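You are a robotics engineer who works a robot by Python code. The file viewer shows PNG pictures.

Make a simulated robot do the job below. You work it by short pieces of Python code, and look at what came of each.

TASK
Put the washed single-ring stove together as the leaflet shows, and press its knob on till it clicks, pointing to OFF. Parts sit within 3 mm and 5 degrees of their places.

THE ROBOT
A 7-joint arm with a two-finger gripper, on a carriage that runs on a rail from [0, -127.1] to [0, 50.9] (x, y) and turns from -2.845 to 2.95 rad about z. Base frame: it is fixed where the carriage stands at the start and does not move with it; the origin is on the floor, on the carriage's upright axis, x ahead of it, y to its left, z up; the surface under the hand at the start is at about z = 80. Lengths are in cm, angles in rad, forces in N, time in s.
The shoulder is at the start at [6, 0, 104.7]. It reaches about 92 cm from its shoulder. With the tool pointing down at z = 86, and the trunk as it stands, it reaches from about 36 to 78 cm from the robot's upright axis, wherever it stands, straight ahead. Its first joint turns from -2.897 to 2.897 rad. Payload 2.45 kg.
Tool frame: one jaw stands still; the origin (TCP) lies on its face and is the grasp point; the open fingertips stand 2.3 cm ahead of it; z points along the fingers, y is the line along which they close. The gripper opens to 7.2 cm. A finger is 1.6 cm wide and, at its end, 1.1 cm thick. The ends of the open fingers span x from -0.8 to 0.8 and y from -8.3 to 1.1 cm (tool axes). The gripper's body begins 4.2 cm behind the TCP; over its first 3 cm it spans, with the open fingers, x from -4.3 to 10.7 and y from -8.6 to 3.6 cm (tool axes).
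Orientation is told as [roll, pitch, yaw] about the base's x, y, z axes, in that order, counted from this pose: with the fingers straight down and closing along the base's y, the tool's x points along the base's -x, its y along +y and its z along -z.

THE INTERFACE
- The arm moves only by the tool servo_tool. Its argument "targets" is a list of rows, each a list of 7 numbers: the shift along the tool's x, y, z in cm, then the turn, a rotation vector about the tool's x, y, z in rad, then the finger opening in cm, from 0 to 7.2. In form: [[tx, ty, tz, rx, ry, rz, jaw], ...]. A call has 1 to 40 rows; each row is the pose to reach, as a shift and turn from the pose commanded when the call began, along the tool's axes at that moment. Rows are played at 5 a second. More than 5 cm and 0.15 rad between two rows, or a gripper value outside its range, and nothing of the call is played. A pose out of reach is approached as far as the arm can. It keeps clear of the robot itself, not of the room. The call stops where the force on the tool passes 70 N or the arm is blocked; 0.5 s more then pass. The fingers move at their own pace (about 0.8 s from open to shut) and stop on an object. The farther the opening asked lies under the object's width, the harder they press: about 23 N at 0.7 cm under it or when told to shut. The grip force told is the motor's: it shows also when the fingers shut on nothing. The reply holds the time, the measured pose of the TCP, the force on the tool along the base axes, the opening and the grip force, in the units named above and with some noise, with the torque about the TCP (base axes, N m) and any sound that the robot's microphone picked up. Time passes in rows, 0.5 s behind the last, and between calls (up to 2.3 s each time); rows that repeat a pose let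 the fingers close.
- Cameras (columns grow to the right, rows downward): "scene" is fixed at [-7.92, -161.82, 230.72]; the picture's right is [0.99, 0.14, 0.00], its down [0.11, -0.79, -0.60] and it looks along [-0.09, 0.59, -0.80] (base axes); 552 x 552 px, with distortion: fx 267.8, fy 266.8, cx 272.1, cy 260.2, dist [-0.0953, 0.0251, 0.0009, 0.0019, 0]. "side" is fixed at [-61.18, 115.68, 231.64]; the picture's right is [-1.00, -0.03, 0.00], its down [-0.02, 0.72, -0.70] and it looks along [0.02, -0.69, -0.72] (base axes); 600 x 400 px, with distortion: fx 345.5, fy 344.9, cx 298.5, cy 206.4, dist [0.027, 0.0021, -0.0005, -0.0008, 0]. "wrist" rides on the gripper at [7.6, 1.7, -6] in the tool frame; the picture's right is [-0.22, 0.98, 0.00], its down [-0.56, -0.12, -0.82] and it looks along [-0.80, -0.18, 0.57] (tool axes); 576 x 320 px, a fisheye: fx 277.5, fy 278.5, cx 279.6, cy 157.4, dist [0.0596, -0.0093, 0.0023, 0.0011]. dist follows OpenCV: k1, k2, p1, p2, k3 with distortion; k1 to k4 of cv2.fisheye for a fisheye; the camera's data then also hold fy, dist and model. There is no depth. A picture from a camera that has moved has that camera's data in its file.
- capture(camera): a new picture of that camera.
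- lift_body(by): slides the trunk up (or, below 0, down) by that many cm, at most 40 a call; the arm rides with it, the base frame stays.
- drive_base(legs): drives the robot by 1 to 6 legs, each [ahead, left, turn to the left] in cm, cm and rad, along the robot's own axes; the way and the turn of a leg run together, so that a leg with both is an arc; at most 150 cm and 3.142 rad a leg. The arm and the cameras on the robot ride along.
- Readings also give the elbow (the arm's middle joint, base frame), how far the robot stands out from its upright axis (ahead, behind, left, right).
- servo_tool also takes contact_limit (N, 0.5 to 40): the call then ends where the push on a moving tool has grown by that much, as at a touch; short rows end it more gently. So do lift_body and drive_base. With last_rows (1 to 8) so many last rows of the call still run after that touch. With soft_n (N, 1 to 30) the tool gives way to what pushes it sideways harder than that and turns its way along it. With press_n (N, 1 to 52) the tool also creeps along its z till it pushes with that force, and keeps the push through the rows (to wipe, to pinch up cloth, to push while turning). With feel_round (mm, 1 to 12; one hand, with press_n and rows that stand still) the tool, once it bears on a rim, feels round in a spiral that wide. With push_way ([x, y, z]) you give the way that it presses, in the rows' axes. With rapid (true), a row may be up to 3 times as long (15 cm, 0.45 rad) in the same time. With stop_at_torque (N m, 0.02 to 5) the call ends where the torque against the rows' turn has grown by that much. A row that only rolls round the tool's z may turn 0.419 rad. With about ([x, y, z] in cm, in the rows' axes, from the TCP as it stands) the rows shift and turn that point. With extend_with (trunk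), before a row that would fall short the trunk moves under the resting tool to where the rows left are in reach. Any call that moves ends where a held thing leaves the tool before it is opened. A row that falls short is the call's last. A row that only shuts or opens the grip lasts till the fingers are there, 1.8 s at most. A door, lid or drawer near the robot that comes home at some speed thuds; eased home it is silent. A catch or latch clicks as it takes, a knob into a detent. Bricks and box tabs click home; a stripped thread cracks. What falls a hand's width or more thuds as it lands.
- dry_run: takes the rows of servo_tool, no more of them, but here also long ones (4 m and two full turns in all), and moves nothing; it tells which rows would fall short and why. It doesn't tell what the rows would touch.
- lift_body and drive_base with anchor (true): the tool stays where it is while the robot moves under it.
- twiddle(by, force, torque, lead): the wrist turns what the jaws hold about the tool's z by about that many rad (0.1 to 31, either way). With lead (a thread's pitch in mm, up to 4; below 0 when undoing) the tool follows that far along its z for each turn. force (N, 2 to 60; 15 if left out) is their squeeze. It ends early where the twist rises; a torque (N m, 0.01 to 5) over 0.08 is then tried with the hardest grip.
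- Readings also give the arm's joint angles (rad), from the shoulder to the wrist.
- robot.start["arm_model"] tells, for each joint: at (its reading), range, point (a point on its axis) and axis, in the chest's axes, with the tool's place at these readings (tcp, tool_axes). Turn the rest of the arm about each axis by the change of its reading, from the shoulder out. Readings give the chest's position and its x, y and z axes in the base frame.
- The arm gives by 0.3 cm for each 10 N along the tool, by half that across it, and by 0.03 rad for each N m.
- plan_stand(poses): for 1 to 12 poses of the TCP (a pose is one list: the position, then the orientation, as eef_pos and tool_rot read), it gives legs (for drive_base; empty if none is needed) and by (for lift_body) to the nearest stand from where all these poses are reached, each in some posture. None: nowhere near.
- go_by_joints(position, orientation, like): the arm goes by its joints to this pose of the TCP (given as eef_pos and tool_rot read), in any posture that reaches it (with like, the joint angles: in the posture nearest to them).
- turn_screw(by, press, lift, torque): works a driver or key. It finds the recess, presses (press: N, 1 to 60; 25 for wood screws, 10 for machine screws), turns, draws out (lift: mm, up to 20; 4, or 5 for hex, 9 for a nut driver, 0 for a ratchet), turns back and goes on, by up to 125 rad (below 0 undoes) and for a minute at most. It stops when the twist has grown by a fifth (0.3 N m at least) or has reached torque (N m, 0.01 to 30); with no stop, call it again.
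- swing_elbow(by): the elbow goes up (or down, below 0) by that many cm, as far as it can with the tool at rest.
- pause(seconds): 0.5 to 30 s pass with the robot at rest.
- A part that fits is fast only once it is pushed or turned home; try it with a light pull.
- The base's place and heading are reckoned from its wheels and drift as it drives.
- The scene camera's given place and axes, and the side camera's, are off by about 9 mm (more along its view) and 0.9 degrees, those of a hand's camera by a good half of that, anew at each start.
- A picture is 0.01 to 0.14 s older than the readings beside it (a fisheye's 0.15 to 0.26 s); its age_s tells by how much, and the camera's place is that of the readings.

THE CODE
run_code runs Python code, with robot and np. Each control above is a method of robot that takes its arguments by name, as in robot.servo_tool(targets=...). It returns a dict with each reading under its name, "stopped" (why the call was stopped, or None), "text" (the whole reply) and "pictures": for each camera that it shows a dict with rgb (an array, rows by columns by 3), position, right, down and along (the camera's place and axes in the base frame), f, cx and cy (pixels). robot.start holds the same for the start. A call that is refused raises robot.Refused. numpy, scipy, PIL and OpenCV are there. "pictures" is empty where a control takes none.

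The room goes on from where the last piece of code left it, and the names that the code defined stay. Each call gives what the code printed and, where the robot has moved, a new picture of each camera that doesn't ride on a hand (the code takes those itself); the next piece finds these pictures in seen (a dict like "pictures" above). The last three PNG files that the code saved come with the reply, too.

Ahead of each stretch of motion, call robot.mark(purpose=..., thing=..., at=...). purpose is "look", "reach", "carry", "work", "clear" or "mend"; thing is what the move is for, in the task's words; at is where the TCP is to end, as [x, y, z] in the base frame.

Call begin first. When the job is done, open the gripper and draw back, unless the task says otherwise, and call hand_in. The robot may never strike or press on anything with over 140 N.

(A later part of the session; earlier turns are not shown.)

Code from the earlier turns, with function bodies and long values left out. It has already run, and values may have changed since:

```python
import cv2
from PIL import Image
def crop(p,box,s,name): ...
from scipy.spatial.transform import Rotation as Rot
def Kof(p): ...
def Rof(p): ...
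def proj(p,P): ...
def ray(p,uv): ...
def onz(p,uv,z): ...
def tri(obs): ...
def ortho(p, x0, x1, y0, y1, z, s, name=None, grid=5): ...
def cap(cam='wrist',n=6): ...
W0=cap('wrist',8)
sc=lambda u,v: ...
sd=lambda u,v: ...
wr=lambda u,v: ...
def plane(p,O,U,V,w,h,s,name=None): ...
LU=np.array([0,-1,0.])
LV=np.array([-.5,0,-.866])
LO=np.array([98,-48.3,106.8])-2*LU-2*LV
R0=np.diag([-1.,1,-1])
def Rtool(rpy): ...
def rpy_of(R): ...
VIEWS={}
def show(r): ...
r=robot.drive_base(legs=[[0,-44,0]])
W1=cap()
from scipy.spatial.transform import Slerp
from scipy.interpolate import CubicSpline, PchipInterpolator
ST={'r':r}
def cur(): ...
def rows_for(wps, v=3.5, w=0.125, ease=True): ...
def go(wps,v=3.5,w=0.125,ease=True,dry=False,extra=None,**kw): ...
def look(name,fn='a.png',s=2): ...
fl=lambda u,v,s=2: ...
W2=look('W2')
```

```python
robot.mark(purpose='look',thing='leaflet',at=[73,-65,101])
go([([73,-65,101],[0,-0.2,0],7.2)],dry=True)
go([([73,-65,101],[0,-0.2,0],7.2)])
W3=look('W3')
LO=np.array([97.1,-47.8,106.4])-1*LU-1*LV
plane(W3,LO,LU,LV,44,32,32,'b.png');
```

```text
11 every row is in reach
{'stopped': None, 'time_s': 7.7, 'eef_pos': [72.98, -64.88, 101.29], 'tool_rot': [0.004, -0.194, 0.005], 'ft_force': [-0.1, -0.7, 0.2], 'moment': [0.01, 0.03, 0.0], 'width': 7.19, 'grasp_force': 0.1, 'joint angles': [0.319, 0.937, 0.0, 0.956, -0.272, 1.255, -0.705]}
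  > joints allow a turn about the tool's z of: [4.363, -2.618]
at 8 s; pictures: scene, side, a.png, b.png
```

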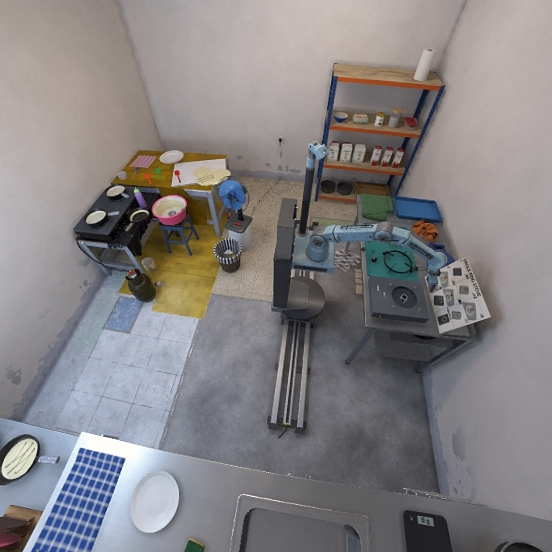

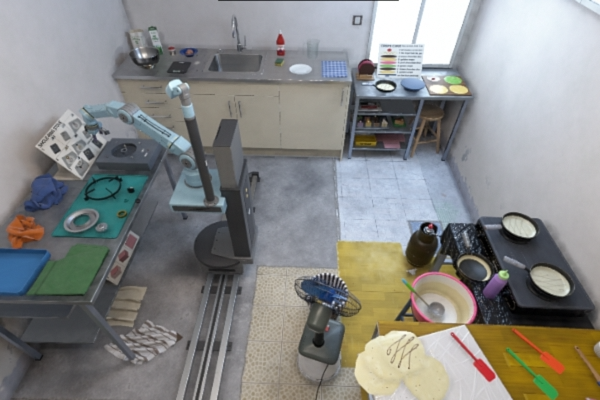

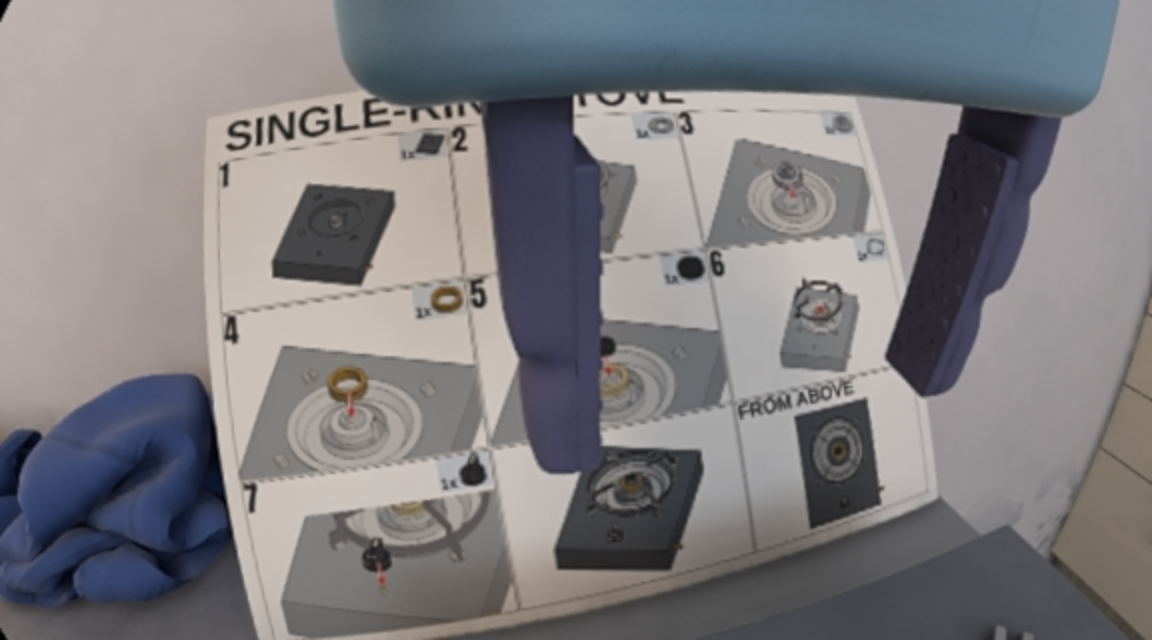

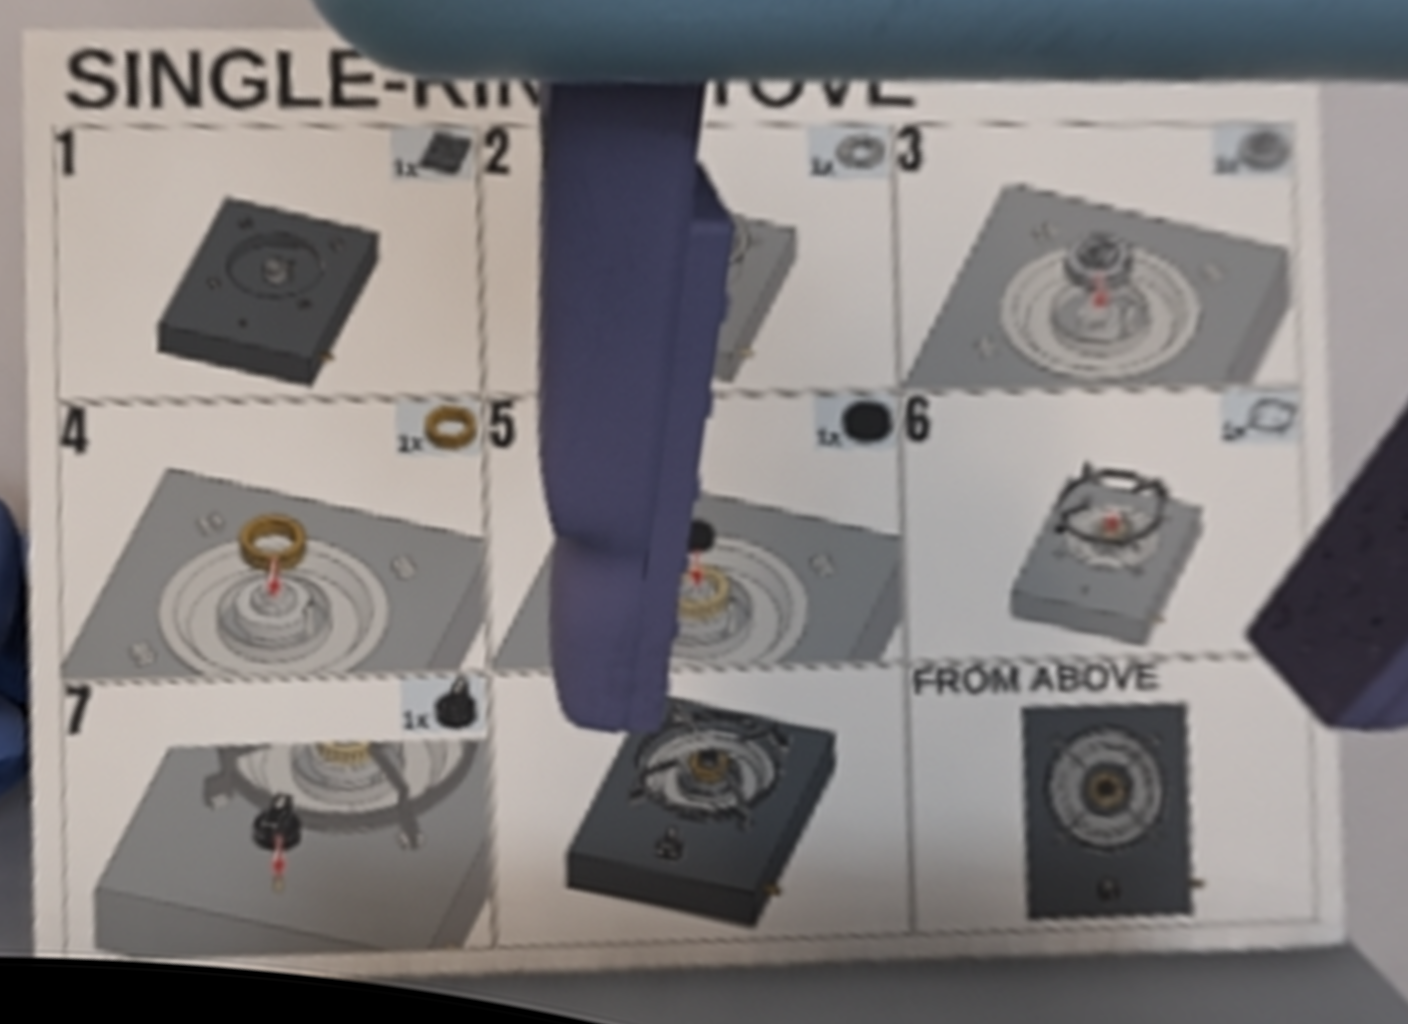

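```python
def lz(u,v,w,h,s=90):
    return plane(W3,LO+LU*u/32+LV*v/32,LU,LV,w/32,h/32,s)
ims=[lz(1010,200,180,170),lz(1150,100,180,170),lz(190,490,180,170),lz(370,360,180,170),lz(770,360,180,170),lz(650,490,180,170),lz(200,730,180,170),lz(370,640,180,170),lz(620,720,180,170),lz(1020,740,180,170),lz(1020,440,180,170),lz(190,200,180,170)]
Image.fromarray(np.vstack([np.hstack(ims[0:3]),np.hstack(ims[3:6])])).save('a.png')
Image.fromarray(np.vstack([np.hstack(ims[6:9]),np.hstack(ims[9:12])])).save('b.png')
S1=cap('scene',10);D1=cap('side',10)
a=Image.fromarray(S1['rgb']).crop((352,222,392,268)).resize((640,736),Image.BICUBIC); b=Image.fromarray(D1['rgb']).crop((108,180,148,226)).resize((640,736),Image.BICUBIC)
Image.fromarray(np.hstack([a,b])).save('c.png')
```

```text
at 8 s; pictures: a.png, b.png, c.png
```

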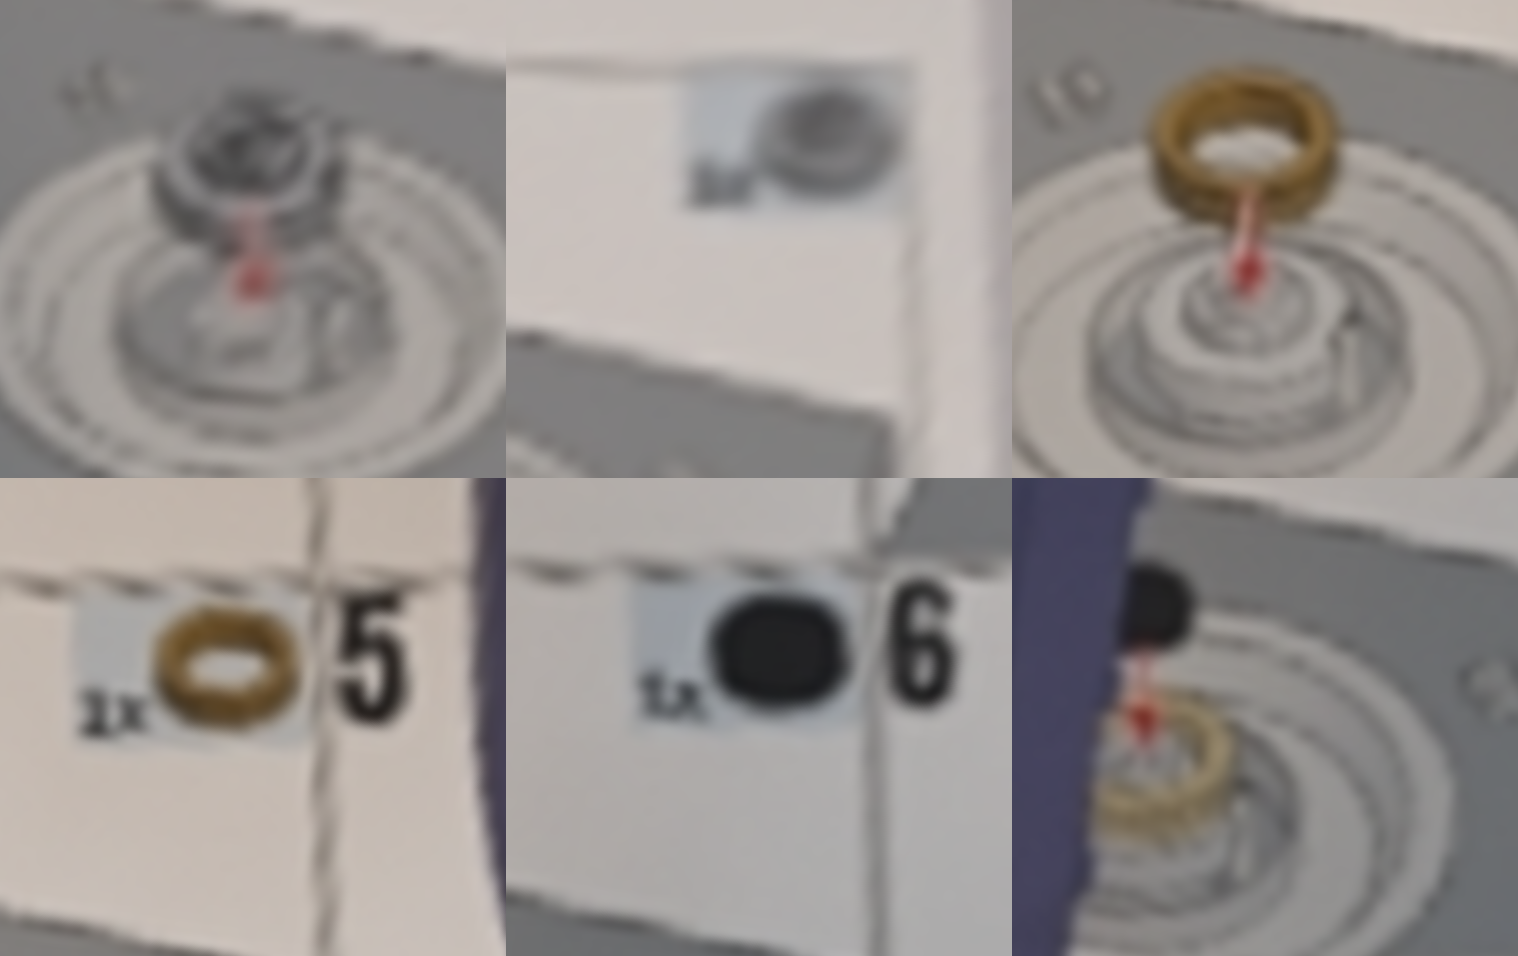

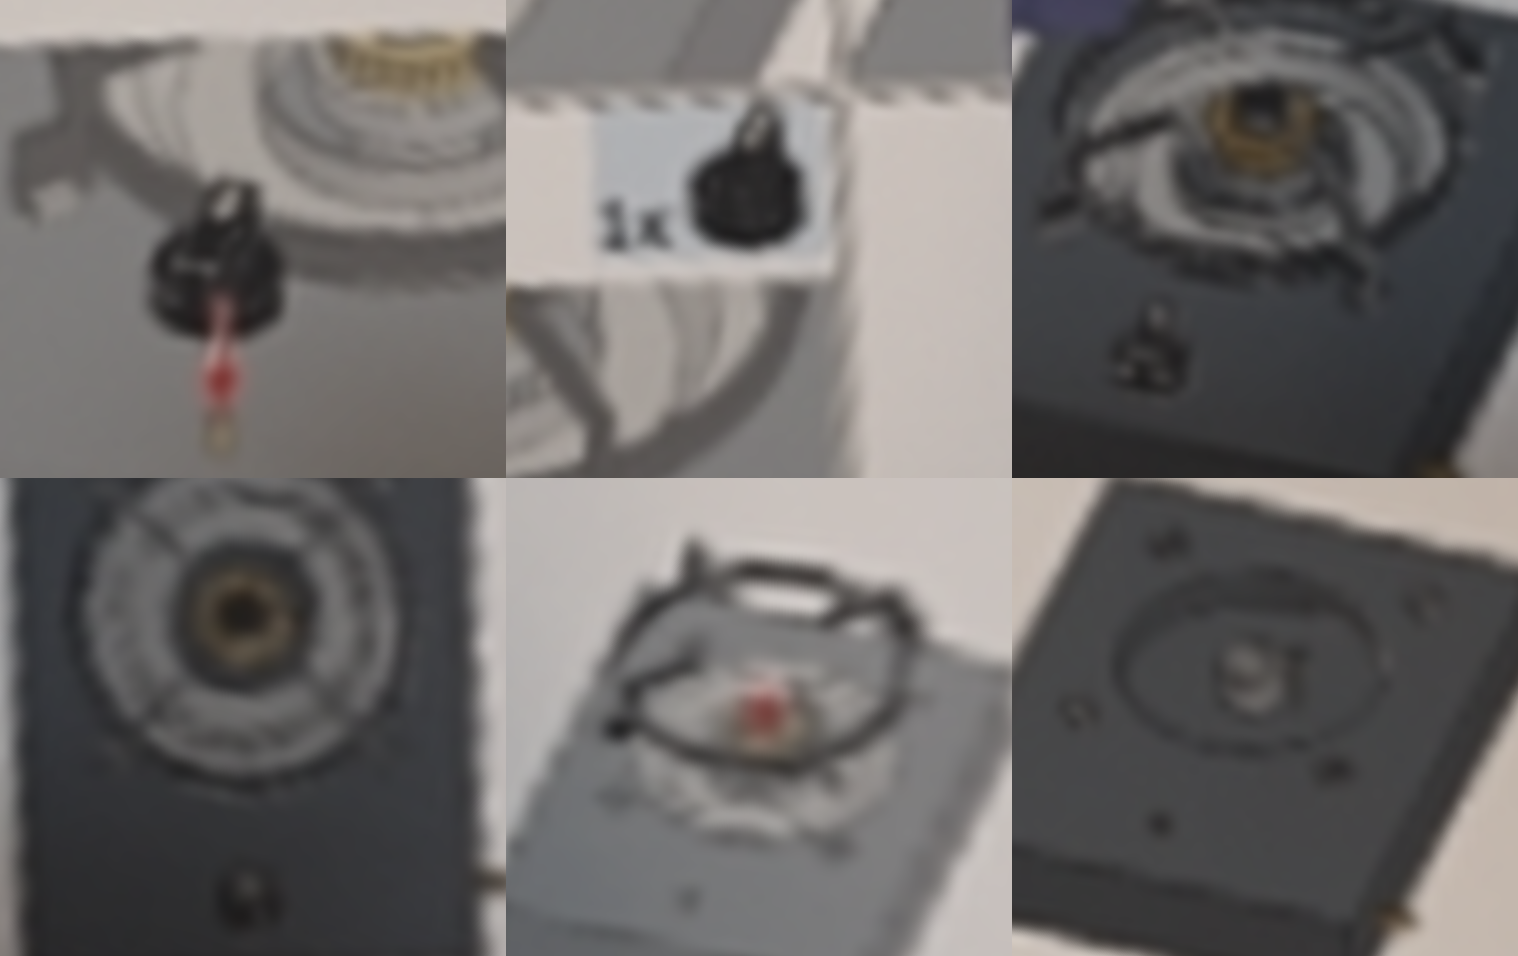

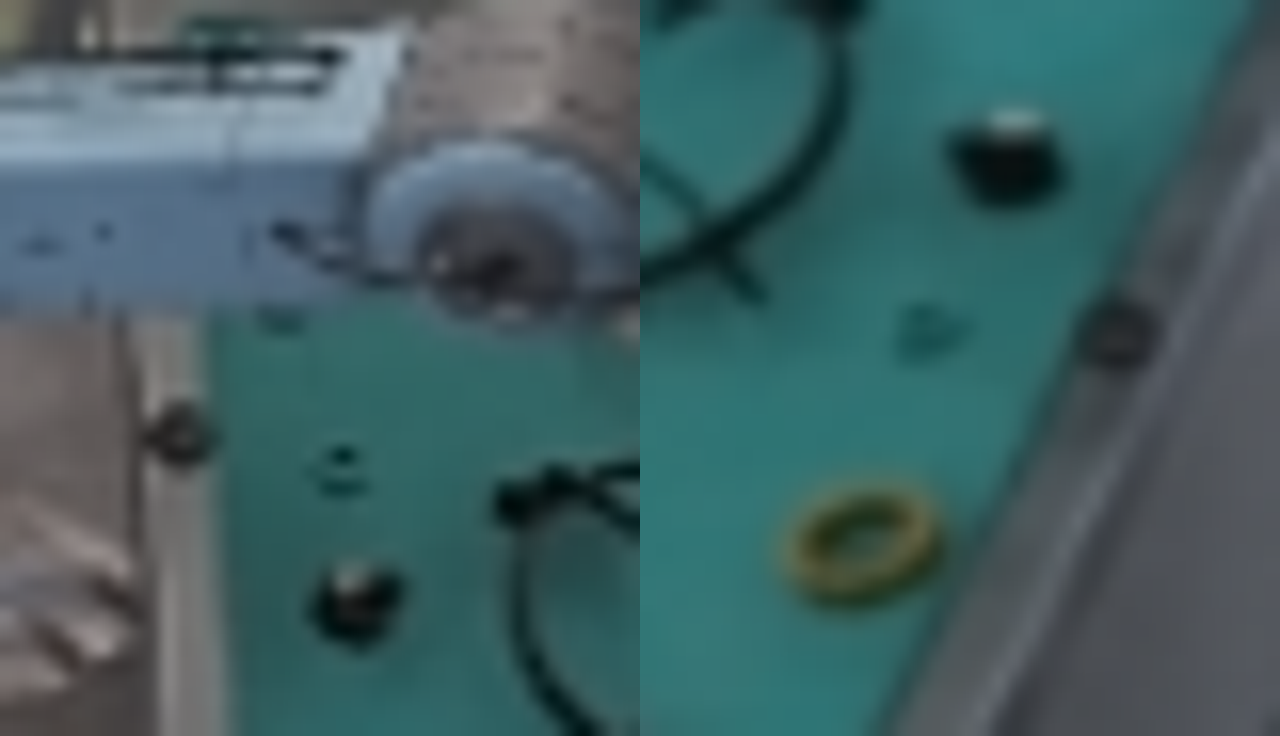

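```python
robot.mark(purpose='reach',thing='drip bowl',at=[50,-6,94])
go([([50,-6,94],[0,0,0],7.2)],v=4.4)
W4=look('W4')
ortho(W4,44,78,-26,2,81.5,30,'b.png');
```

```text
{'stopped': None, 'time_s': 11.4, 'eef_pos': [49.97, -5.94, 93.55], 'tool_rot': [-0.004, -0.008, 0.001], 'ft_force': [-0.2, 0.1, 0.1], 'moment': [0.0, -0.02, 0.0], 'width': 7.19, 'grasp_force': 0.0, 'joint angles': [-0.752, 0.785, -0.061, 1.524, -0.208, 0.969, 0.415]}
  > joints allow a turn about the tool's z of: [4.363, -4.014]
at 11 s; pictures: scene, side, a.png, b.png
```

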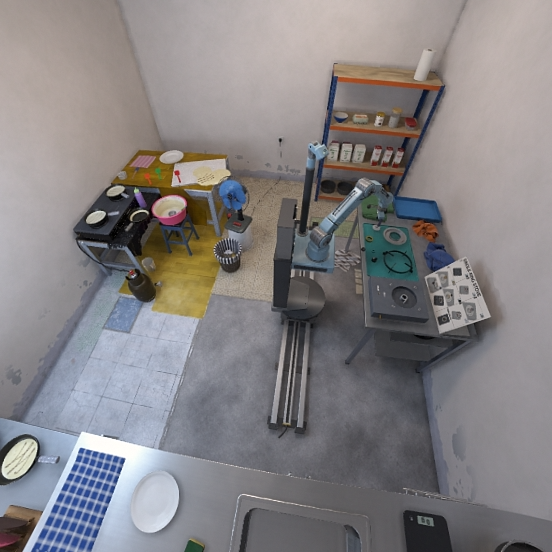

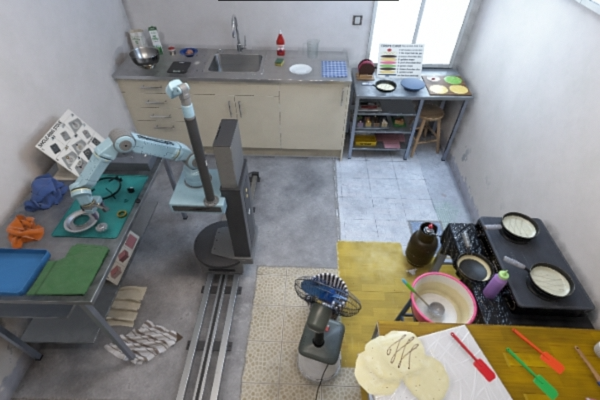

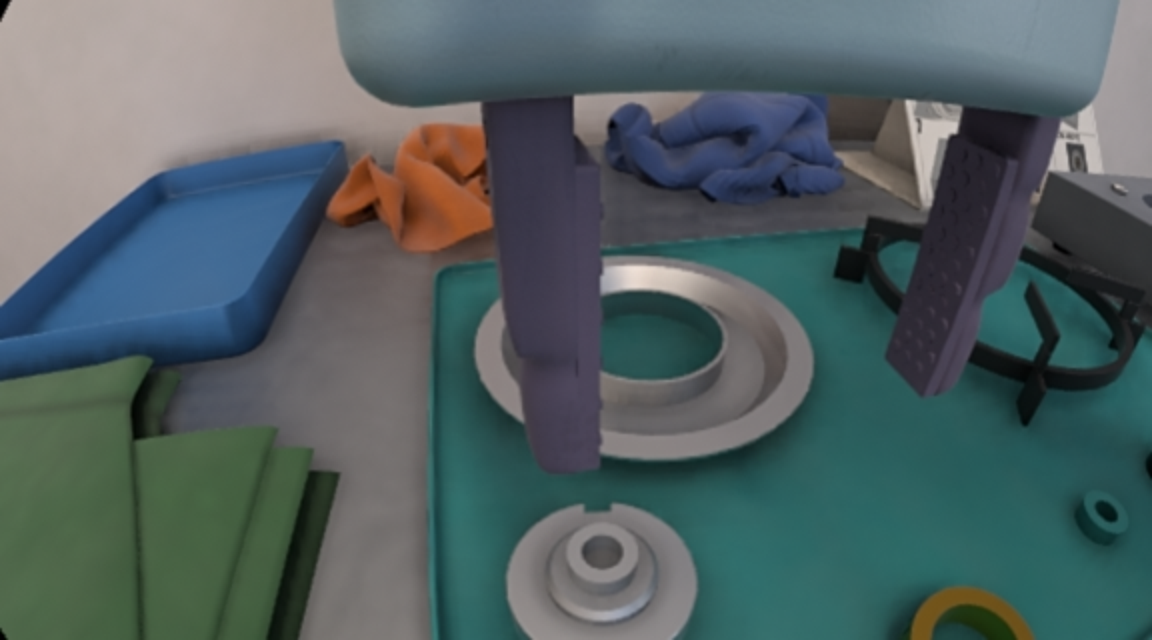

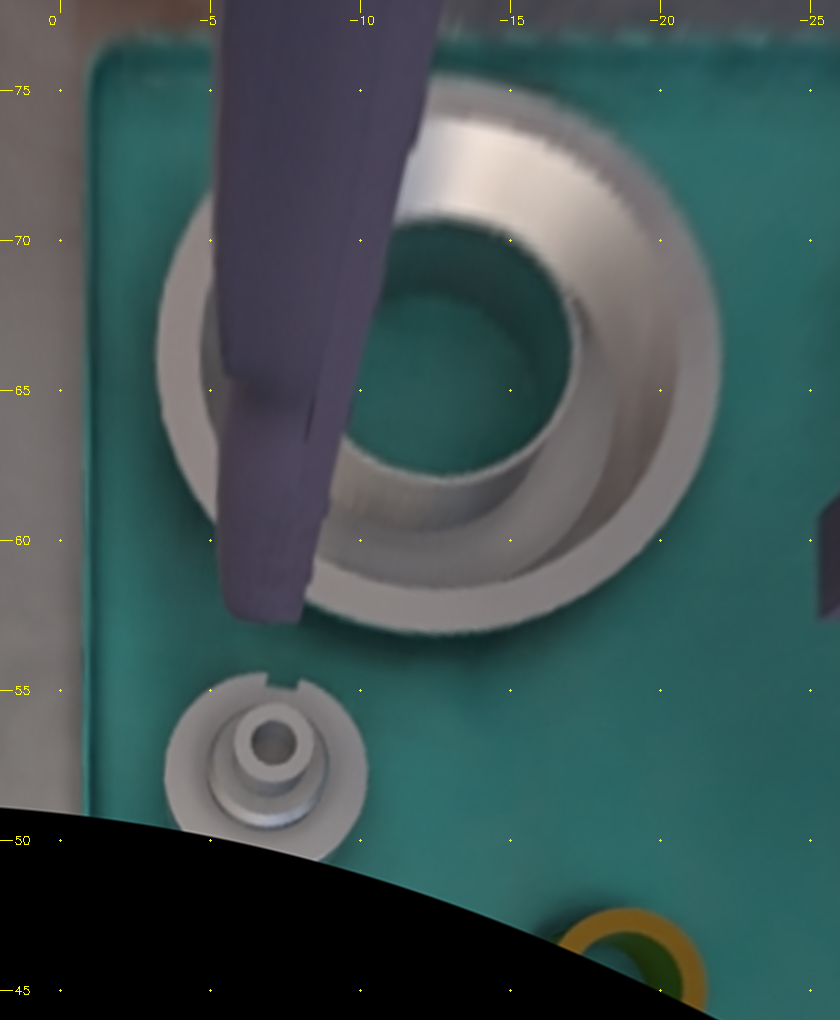

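```python
for k,p in VIEWS.items():
    print(k,(p['position']-p['tcp'])@p['Rt'],(Rof(p)@p['Rt']).round(4).tolist())
RC=np.mean([Rof(p)@p['Rt'] for p in VIEWS.values()],0); RC=Rot.from_matrix(RC).as_matrix()
CT=np.mean([(p['position']-p['tcp'])@p['Rt'] for p in VIEWS.values()],0)
def toolcam(p,c=np.zeros(6)):
    q=dict(p); R=RC@Rot.from_rotvec(c[3:]).as_matrix().T
    q['position']=CT+c[:3]; q['right'],q['down'],q['along']=R; return q
def zoom(p,box,s,name=None,pts=(),lines=(),gamma=1.0,ticks=True):
    # box in flipped-image pixel coordinates; pts/lines in raw pixel coordinates
    im=p['rgb'][::-1,::-1]
    if gamma!=1: im=(255*(im/255.)**gamma).astype(np.uint8)
    im=Image.fromarray(im).crop(box); im=np.array(im.resize((im.width*s,im.height*s),Image.BICUBIC))
    def m(uv): uv=np.asarray(uv,float).reshape(-1,2); return np.c_[(575-uv[:,0]-box[0]+.5)*s-.5,(319-uv[:,1]-box[1]+.5)*s-.5]
    for L in lines: cv2.polylines(im,[np.round(m(L)*16).astype(np.int32)],False,(255,40,40),1,cv2.LINE_AA,4)
    if len(pts):
        for u in m(pts): cv2.circle(im,tuple(np.round(u*16).astype(int).tolist()),24,(0,255,0),-1,cv2.LINE_AA,4)
    if ticks:
        st=10 if s>=5 else 20
        for x in range(-(-box[0]//st)*st,box[2],st):
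            c=int((x-box[0]+.5)*s); cv2.line(im,(c,0),(c,8),(255,255,0),1); cv2.putText(im,str(x),(c-12,20),0,.4,(255,255,0),1)
        for y in range(-(-box[1]//st)*st,box[3],st):
            c=int((y-box[1]+.5)*s); cv2.line(im,(0,c),(8,c),(255,255,0),1); cv2.putText(im,str(y),(10,c+4),0,.4,(255,255,0),1)
    if name: Image.fromarray(im).save(name)
    return im
def fingerlines(q,w):
    L=[]
    for y in (0,-w):
        c=np.array([[.8,y,-2.3],[.8,y,2.3],[-.8,y,2.3],[-.8,y,-2.3],[.8,y,-2.3]])
        L.append(proj(q,np.vstack([np.linspace(c[i],c[i+1],10) for i in range(4)])))
    return L
q=toolcam(W3)
zoom(W3,(230,40,330,250),5,'a.png',lines=fingerlines(q,7.19),gamma=.7)
zoom(W3,(430,40,540,210),6,'b.png',lines=fingerlines(q,7.19),gamma=.7);
```

```text
W1 [ 7.605  1.641 -5.892] [[-0.2182, 0.976, -0.0014], [-0.5589, -0.126, -0.8196], [-0.8001, -0.1781, 0.5729]]
W0 [ 7.704  1.71  -6.018] [[-0.216, 0.9764, 0.0024], [-0.5602, -0.122, -0.8192], [-0.7996, -0.1783, 0.5734]]
W2 [ 7.495  1.722 -5.952] [[-0.2174, 0.9761, -0.0019], [-0.5605, -0.1264, -0.8186], [-0.7991, -0.1769, 0.5745]]
W3 [ 7.738  1.747 -5.794] [[-0.216, 0.9764, 0.0006], [-0.56, -0.1234, -0.8192], [-0.7998, -0.1774, 0.5734]]
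W4 [ 7.611  1.624 -5.908] [[-0.2165, 0.9763, -0.0012], [-0.5607, -0.1252, -0.8184], [-0.7992, -0.1765, 0.5745]]
at 11 s; pictures: a.png, b.png
```

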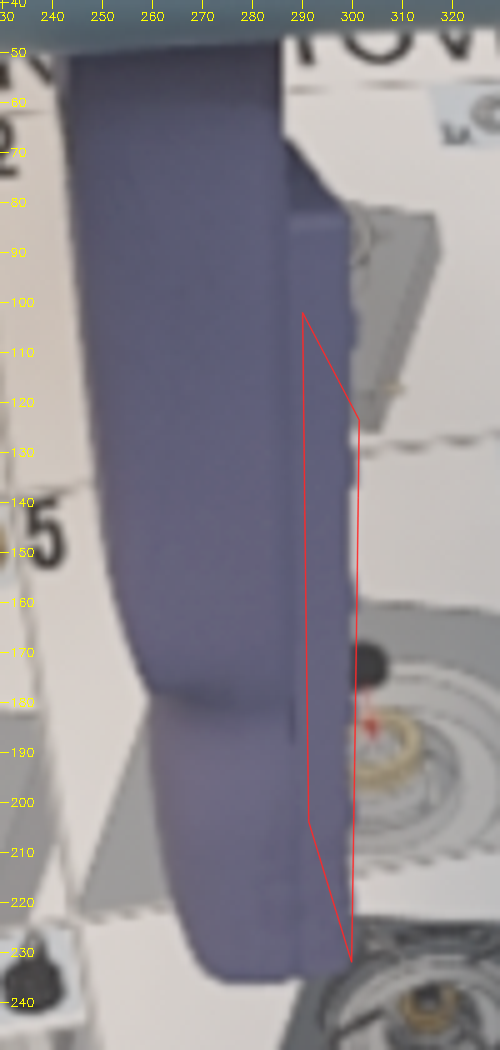

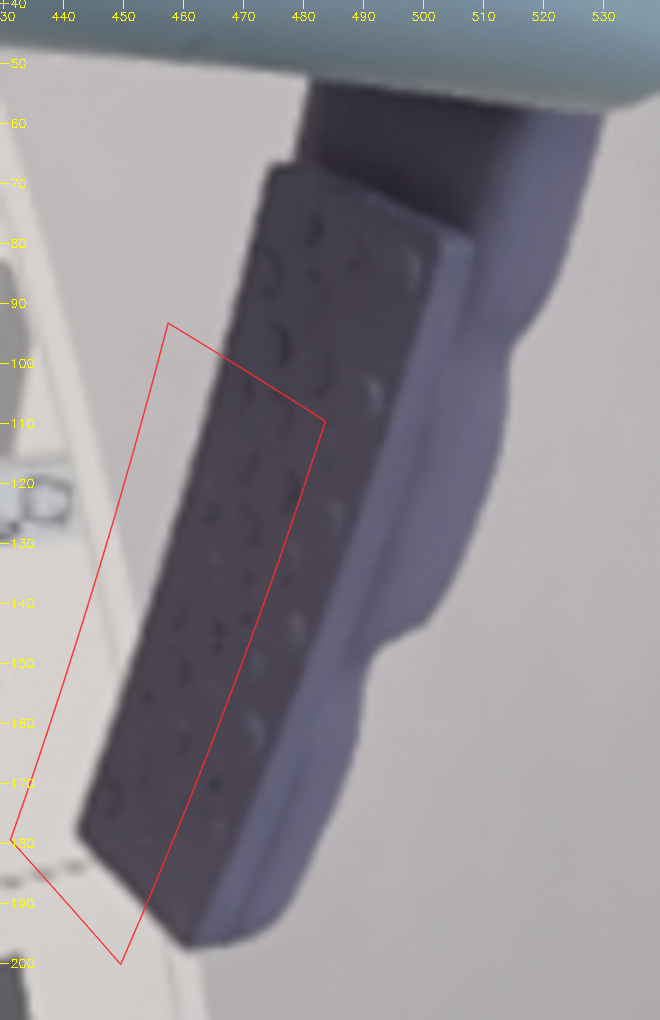

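```python
for i in range(4):
    p=robot.capture(camera='wrist')['pictures']['wrist']; print(p['position'],p['along'])
print(ST['r']['text'])
a=zoom(W1,(200,160,460,320),5); b=zoom(W2,(180,85,560,320),4); c=zoom(W0,(370,130,576,320),6)
Image.fromarray(a).save('a.png');Image.fromarray(b).save('b.png');Image.fromarray(c).save('c.png')
```

```text
[42.31 -4.3  99.39] [ 0.804 -0.178 -0.567]
[42.31 -4.3  99.39] [ 0.804 -0.178 -0.567]
[42.31 -4.3  99.39] [ 0.804 -0.178 -0.567]
[42.31 -4.3  99.39] [ 0.804 -0.178 -0.567]
time_s: 11.4
eef_pos: [49.97, -5.94, 93.55]
tool_rot: [-0.004, -0.008, 0.001]
ft_force: [-0.2, 0.1, 0.1]
moment: [0.0, -0.02, 0.0]
width: 7.19
grasp_force: 0.0
joint angles: [-0.752, 0.785, -0.061, 1.524, -0.208, 0.969, 0.415]
elbow: [29.23, -22.4, 130.78]
joints allow a turn about the tool's z of: [4.363, -4.014]
trunk travel left (down, up): [-53.0, 6.0]
robot x, y, heading: [0.06, -43.74, 0.0]
stands out: [55.7, 22.8, 115.6, 104.5]
chest position: [-0.07, -43.69, 104.69]
chest axes: [[1.0, -0.003, 0.0001], [0.003, 1.0, 0.0], [-0.0001, 0.0, 1.0]]
at 11 s; pictures: a.png, b.png, c.png
```

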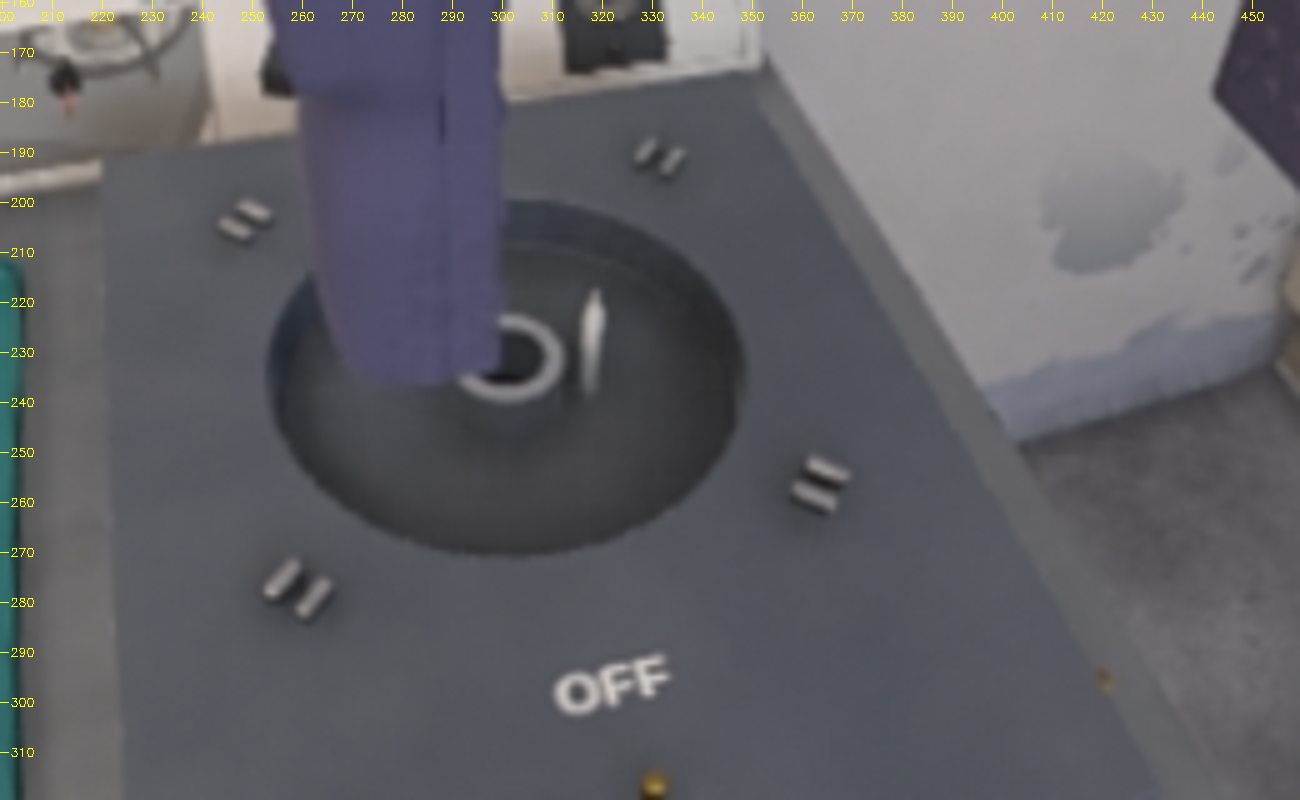

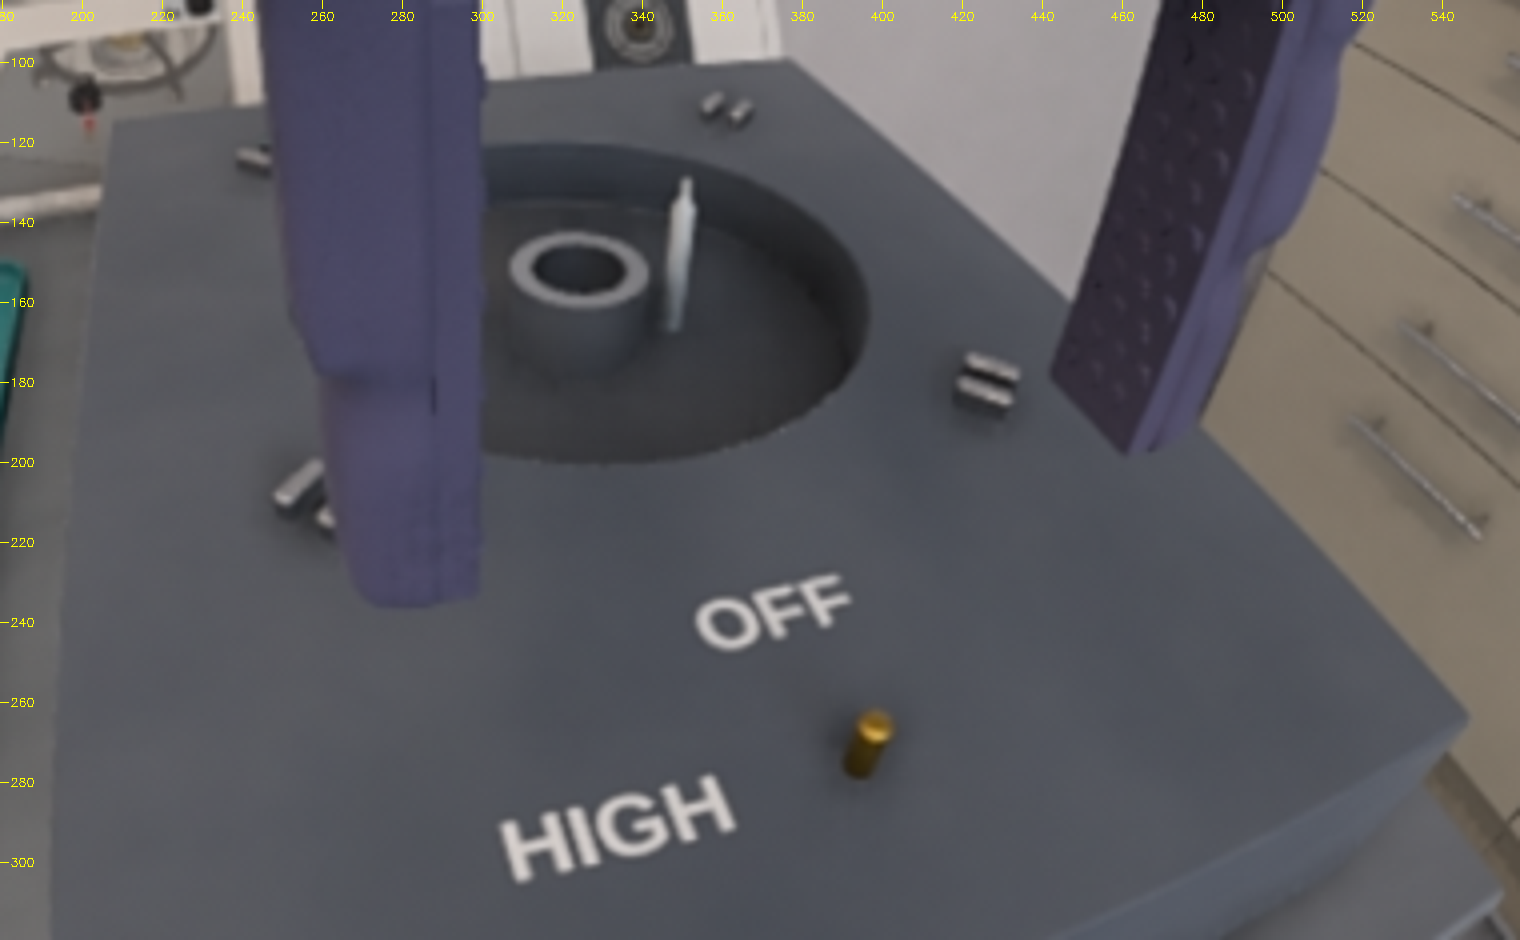

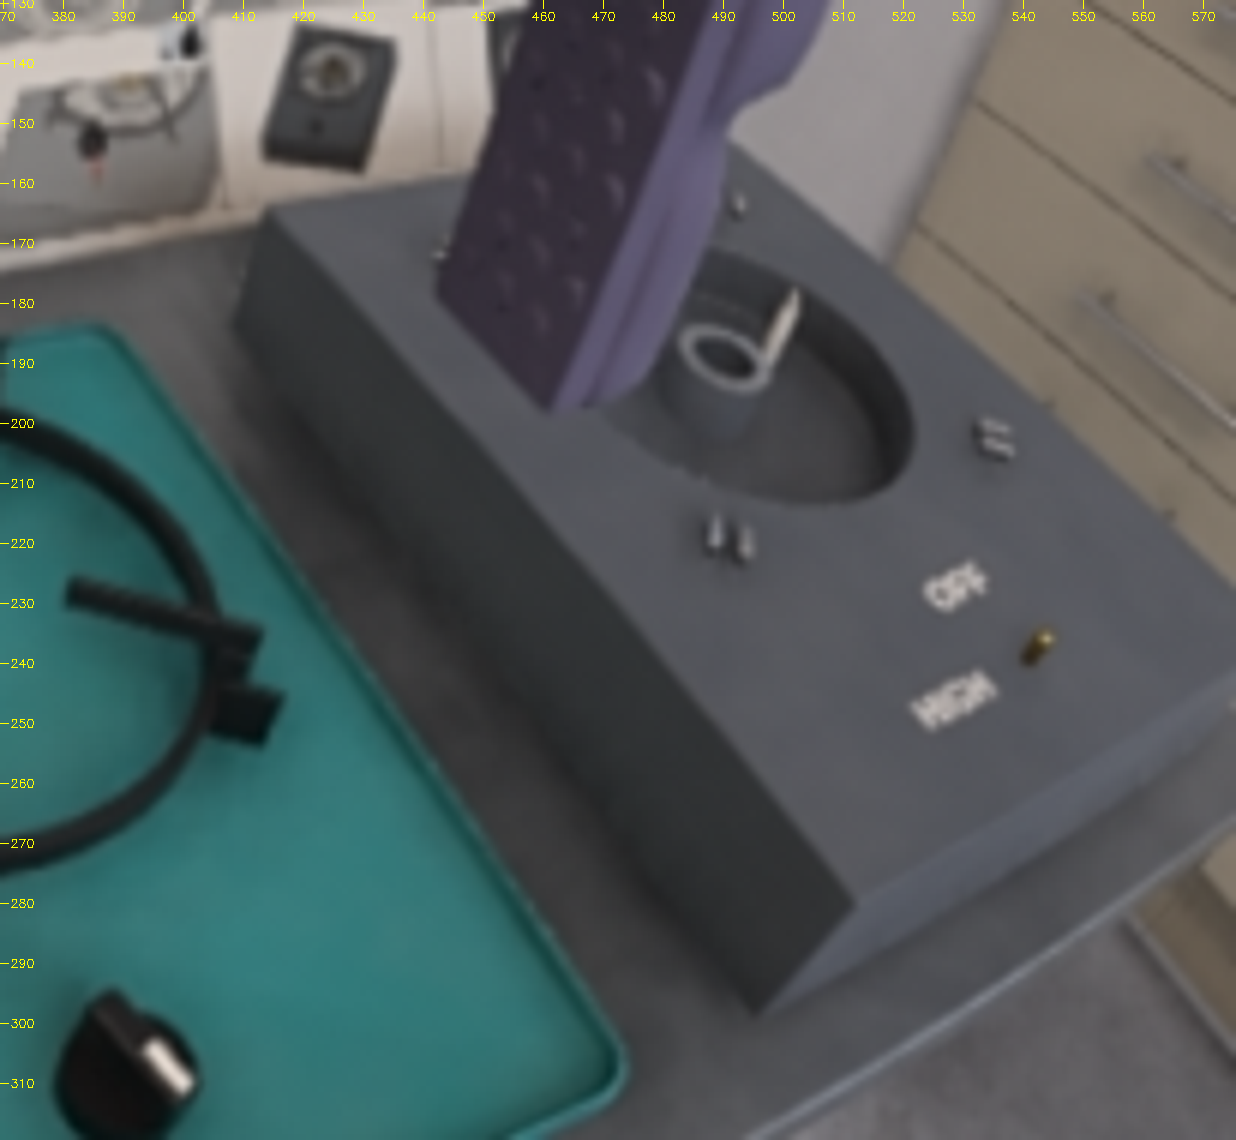

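```python
from scipy.optimize import least_squares
def zp(box,s): return lambda u,v: np.array([575-(box[0]+(u+.5)/s-.5),319-(box[1]+(v+.5)/s-.5)])
z1=zp((200,160),5); z2=zp((180,85),4); z0=zp((370,130),6)
TR={'tube':{'W0':z0(725,357),'W1':z1(507,358),'W2':z2(579,269.5)},
'ign':{'W0':z0(797,288),'W1':z1(597,290),'W2':z2(686,179)},
'slotFR':{'W0':z0(996,436),'W1':z1(821,483),'W2':z2(989,379)},
'slotFL':{'W0':z0(731,537),'W1':z1(297,588)},
'slotBR':{'W1':z1(659,157),'W2':z2(727,106)},
'O':{'W0':z0(940,596),'W1':z1(575,694),'W2':z2(727,624)},
'spin':{'W0':z0(1046,638),'W1':z1(655,785),'W2':z2(876,726)},
'cBL':{'W0':z0(270,208),'W1':z1(102,162),'W2':z2(112,121)}}
# leaflet matches
def gray(im): return cv2.cvtColor(im,cv2.COLOR_RGB2GRAY).astype(np.float32)
sL=12; RL={k:gray(plane(VIEWS[k],LO,LU,LV,44,32,sL)) for k in ['W0','W1','W2','W3']}
ref=cv2.GaussianBlur(RL['W3'],(0,0),2)
for i,(u,v) in enumerate([(270,290),(445,152),(1100,270),(1260,152),(272,540),(450,428),(865,424),(1110,510),(278,828),(455,708),(700,810),(1105,800),(75,430),(1000,682),(130,80),(80,710),(918,420)]):
    cu,cv_=int(u/32*sL),int(v/32*sL); h=22
    if cu<h+1 or cv_<h+1: continue
    T=ref[cv_-h:cv_+h+1,cu-h:cu+h+1]
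    P3=lambda a,b:LO+LU*(a+.5)/sL+LV*(b+.5)/sL
    o={'W3':proj(W3,P3(cu,cv_))}
    for k in ['W0','W1','W2']:
        I=cv2.copyMakeBorder(RL[k],20,20,20,20,cv2.BORDER_REPLICATE)[cv_-h:cv_+h+41,cu-h:cu+h+41]
        m=cv2.matchTemplate(I,T,cv2.TM_CCOEFF_NORMED); y,x=np.unravel_index(m.argmax(),m.shape)
        if m.max()>.9 and 0<x<40 and 0<y<40:
            dx=.5*(m[y,x-1]-m[y,x+1])/(m[y,x-1]-2*m[y,x]+m[y,x+1]); dy=.5*(m[y-1,x]-m[y+1,x])/(m[y-1,x]-2*m[y,x]+m[y+1,x])
            o[k]=proj(VIEWS[k],P3(cu+x+dx-20,cv_+y+dy-20))
    if len(o)>1: TR['L%d'%i]=o
print({k:list(v) for k,v in TR.items()})
# SIFT
MASK=np.full((640,1152),255,np.uint8)
for poly in ([(325,0),(335,70),(390,115),(475,115),(500,360),(530,485),(612,485),(615,105),(950,115),(875,360),(930,408),(975,390),(1045,230),(1072,125),(1110,105),(1130,0)],):
    cv2.fillPoly(MASK,[np.array(poly)],0)
sift=cv2.SIFT_create(contrastThreshold=0.015)
def feats(p):
    g=cv2.resize(cv2.cvtColor(p['rgb'][::-1,::-1].copy(),cv2.COLOR_RGB2GRAY),None,fx=2,fy=2,interpolation=cv2.INTER_CUBIC)
    k,d=sift.detectAndCompute(g,MASK); return np.array([zp((0,0),2)(a.pt[0]-.25,a.pt[1]-.25) for a in k]),d
def matchviews(a,b,thr=3):
    (ka,da),(kb,db)=feats(VIEWS[a]),feats(VIEWS[b]); n=0; used=set()
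    for m,m2 in cv2.BFMatcher().knnMatch(da,db,k=2):
        key=tuple(ka[m.queryIdx].round())
        if m.distance<.72*m2.distance and key not in used:
            X,e=tri([(VIEWS[a],ka[m.queryIdx]),(VIEWS[b],kb[m.trainIdx])])
            if np.abs(e).max()<thr and np.linalg.norm(X-VIEWS[a]['position'])<300: TR['s%s%s%d'%(a,b,n)]={a:ka[m.queryIdx],b:kb[m.trainIdx]}; n+=1; used.add(key)
    return n
import itertools
for a,b in itertools.combinations(['W0','W1','W2','W3','W4'],2): print(a,b,matchviews(a,b),end='; ')
za=zp((230,40),5); zb=zp((430,40),6)
FING=[((1,0,1),za(350,972)),((1,0,0),za(350,216)),((1,-7.19,1),zb(186,952)),((-1,-7.19,1),zb(75,833)),((1,-7.19,0),zb(446,232)),((-1,-7.19,0),zb(268,160))]
CT=np.array([7.62,1.69,-5.96])
def fix(p,c=None,d=np.zeros(6)):
    c=CAL if c is None else c
    Rt=Rot.from_matrix(Rof(p).T@RC).as_matrix(); tcp=p['position']-Rt@CT+d[:3]; Rt=Rot.from_rotvec(d[3:]).as_matrix()@Rt
    t=toolcam(p,c); q=dict(p); q['position']=tcp+Rt@t['position']; q['right'],q['down'],q['along']=Rof(t)@Rt.T; q['tcp']=tcp; q['Rt']=Rt
    return q
def BA(fw=1.0,verbose=True):
    vs=sorted({v for t in TR.values() for v in t}); ks=list(TR)
    X0=np.array([tri([(VIEWS[v],u) for v,u in TR[k].items()])[0] for k in ks])
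    idx={v:[i for i,k in enumerate(ks) if v in TR[k]] for v in vs}; obs={v:np.array([TR[ks[i]][v] for i in idx[v]]) for v in vs}
    wt={v:np.array([1/.6 if ks[i].startswith('sW') else 1/.3 for i in idx[v]])[:,None] for v in vs}
    def res(x):
        c=x[:6]; g=x[6:10]; D=x[10:10+6*len(vs)].reshape(-1,6); X=x[10+6*len(vs):].reshape(-1,3)
        out=[c[:3]/.4,c[3:]/.008,[(g[0]-.8)/.04,(g[1]-2.3)/.05,(g[2]+3.3)/2,g[3]/.04]]
        t=toolcam(W0,c)
        for (sx,y,tip),uv in FING: out.append((proj(t,[sx*g[0],y+(g[3] if y==0 else -g[3]),g[1] if tip else g[2]])-uv)*fw)
        for v,d in zip(vs,D):
            out.append(d[:3]/(.3 if v=='W0' else .06)); out.append(d[3:]/(.003 if v=='W0' else .0015))
            out.append(((proj(fix(VIEWS[v],c,d),X[idx[v]])-obs[v])*wt[v]).ravel())
        return np.concatenate(out)
    x0=np.r_[np.zeros(6),.8,2.3,-3.3,0,np.zeros(6*len(vs)),X0.ravel()]
    s=least_squares(res,x0,loss='soft_l1',x_scale='jac',max_nfev=40)
    cov=np.linalg.pinv(s.jac.T@s.jac); x=s.x
    print('\ncal',x[:3],x[3:6]*1000,x[6:10],'sd',np.sqrt(np.diag(cov))[:3],np.sqrt(np.diag(cov))[3:6]*1000,'rms',np.sqrt(np.mean(s.fun**2)))
    print('finger res',s.fun[10:10+2*len(FING)]/max(fw,1e-9))
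    D=dict(zip(vs,x[10:10+6*len(vs)].reshape(-1,6))); X=dict(zip(ks,x[10+6*len(vs):].reshape(-1,3)))
    if verbose:
        for v in vs: print(v,D[v][:3],D[v][3:]*1000)
        for k in ks:
            if not k.startswith(('sW','L')): print(k,X[k])
    return x[:6],D,X
CAL,DV,XP=BA()
```

```text
{'tube': ['W0', 'W1', 'W2'], 'ign': ['W0', 'W1', 'W2'], 'slotFR': ['W0', 'W1', 'W2'], 'slotFL': ['W0', 'W1'], 'slotBR': ['W1', 'W2'], 'O': ['W0', 'W1', 'W2'], 'spin': ['W0', 'W1', 'W2'], 'cBL': ['W0', 'W1', 'W2'], 'L0': ['W3', 'W0', 'W1'], 'L1': ['W3', 'W0', 'W1'], 'L2': ['W3', 'W0', 'W1'], 'L3': ['W3', 'W0', 'W1'], 'L4': ['W3', 'W0', 'W1'], 'L5': ['W3', 'W0', 'W1'], 'L6': ['W3', 'W0'], 'L7': ['W3', 'W0', 'W1'], 'L8': ['W3', 'W0', 'W1', 'W2'], 'L9': ['W3', 'W0', 'W1', 'W2'], 'L10': ['W3', 'W0'], 'L11': ['W3', 'W1'], 'L12': ['W3', 'W0', 'W1', 'W2'], 'L13': ['W3', 'W0', 'W1', 'W2'], 'L14': ['W3', 'W0', 'W1'], 'L15': ['W3', 'W0', 'W1', 'W2'], 'L16': ['W3', 'W0']}
W0 W1 65; W0 W2 33; W0 W3 25; W0 W4 10; W1 W2 98; W1 W3 49; W1 W4 5; W2 W3 46; W2 W4 3; W3 W4 0; 
cal [-0.541 -0.198  0.748] [ -5.446 -13.13   -3.651] [ 0.759  2.294 -3.085  0.025] sd [0.101 0.074 0.131] [2.14  2.911 2.092] rms 0.502518719891668
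finger res [-0.044  0.114 -0.113  0.303 -0.435 -0.556  0.392  0.181  0.369 -1.137
 -0.037  0.518]
W0 [-0.154 -0.077  0.103] [ 3.528 -0.563  2.032]
W1 [0.047 0.038 0.023] [ 0.028  0.826 -0.23 ]
W2 [-0.02   0.005 -0.062] [-0.46  -0.108  1.041]
W3 [-0.004 -0.041  0.013] [ 0.309 -0.06  -0.613]
W4 [-0.009 -0.001  0.005] [-0.451 -0.752 -0.276]
tube [ 62.645 -71.145  87.079]
ign [ 62.789 -74.176  89.486]
slotFR [ 54.669 -79.131  87.779]
slotFL [ 54.573 -63.078  87.932]
slotBR [ 70.594 -79.1    87.799]
O [ 49.913 -70.097  87.281]
spin [ 46.289 -71.102  88.507]
cBL [ 75.745 -57.741  87.284]
at 11 s; pictures: none, as the robot has not moved
```

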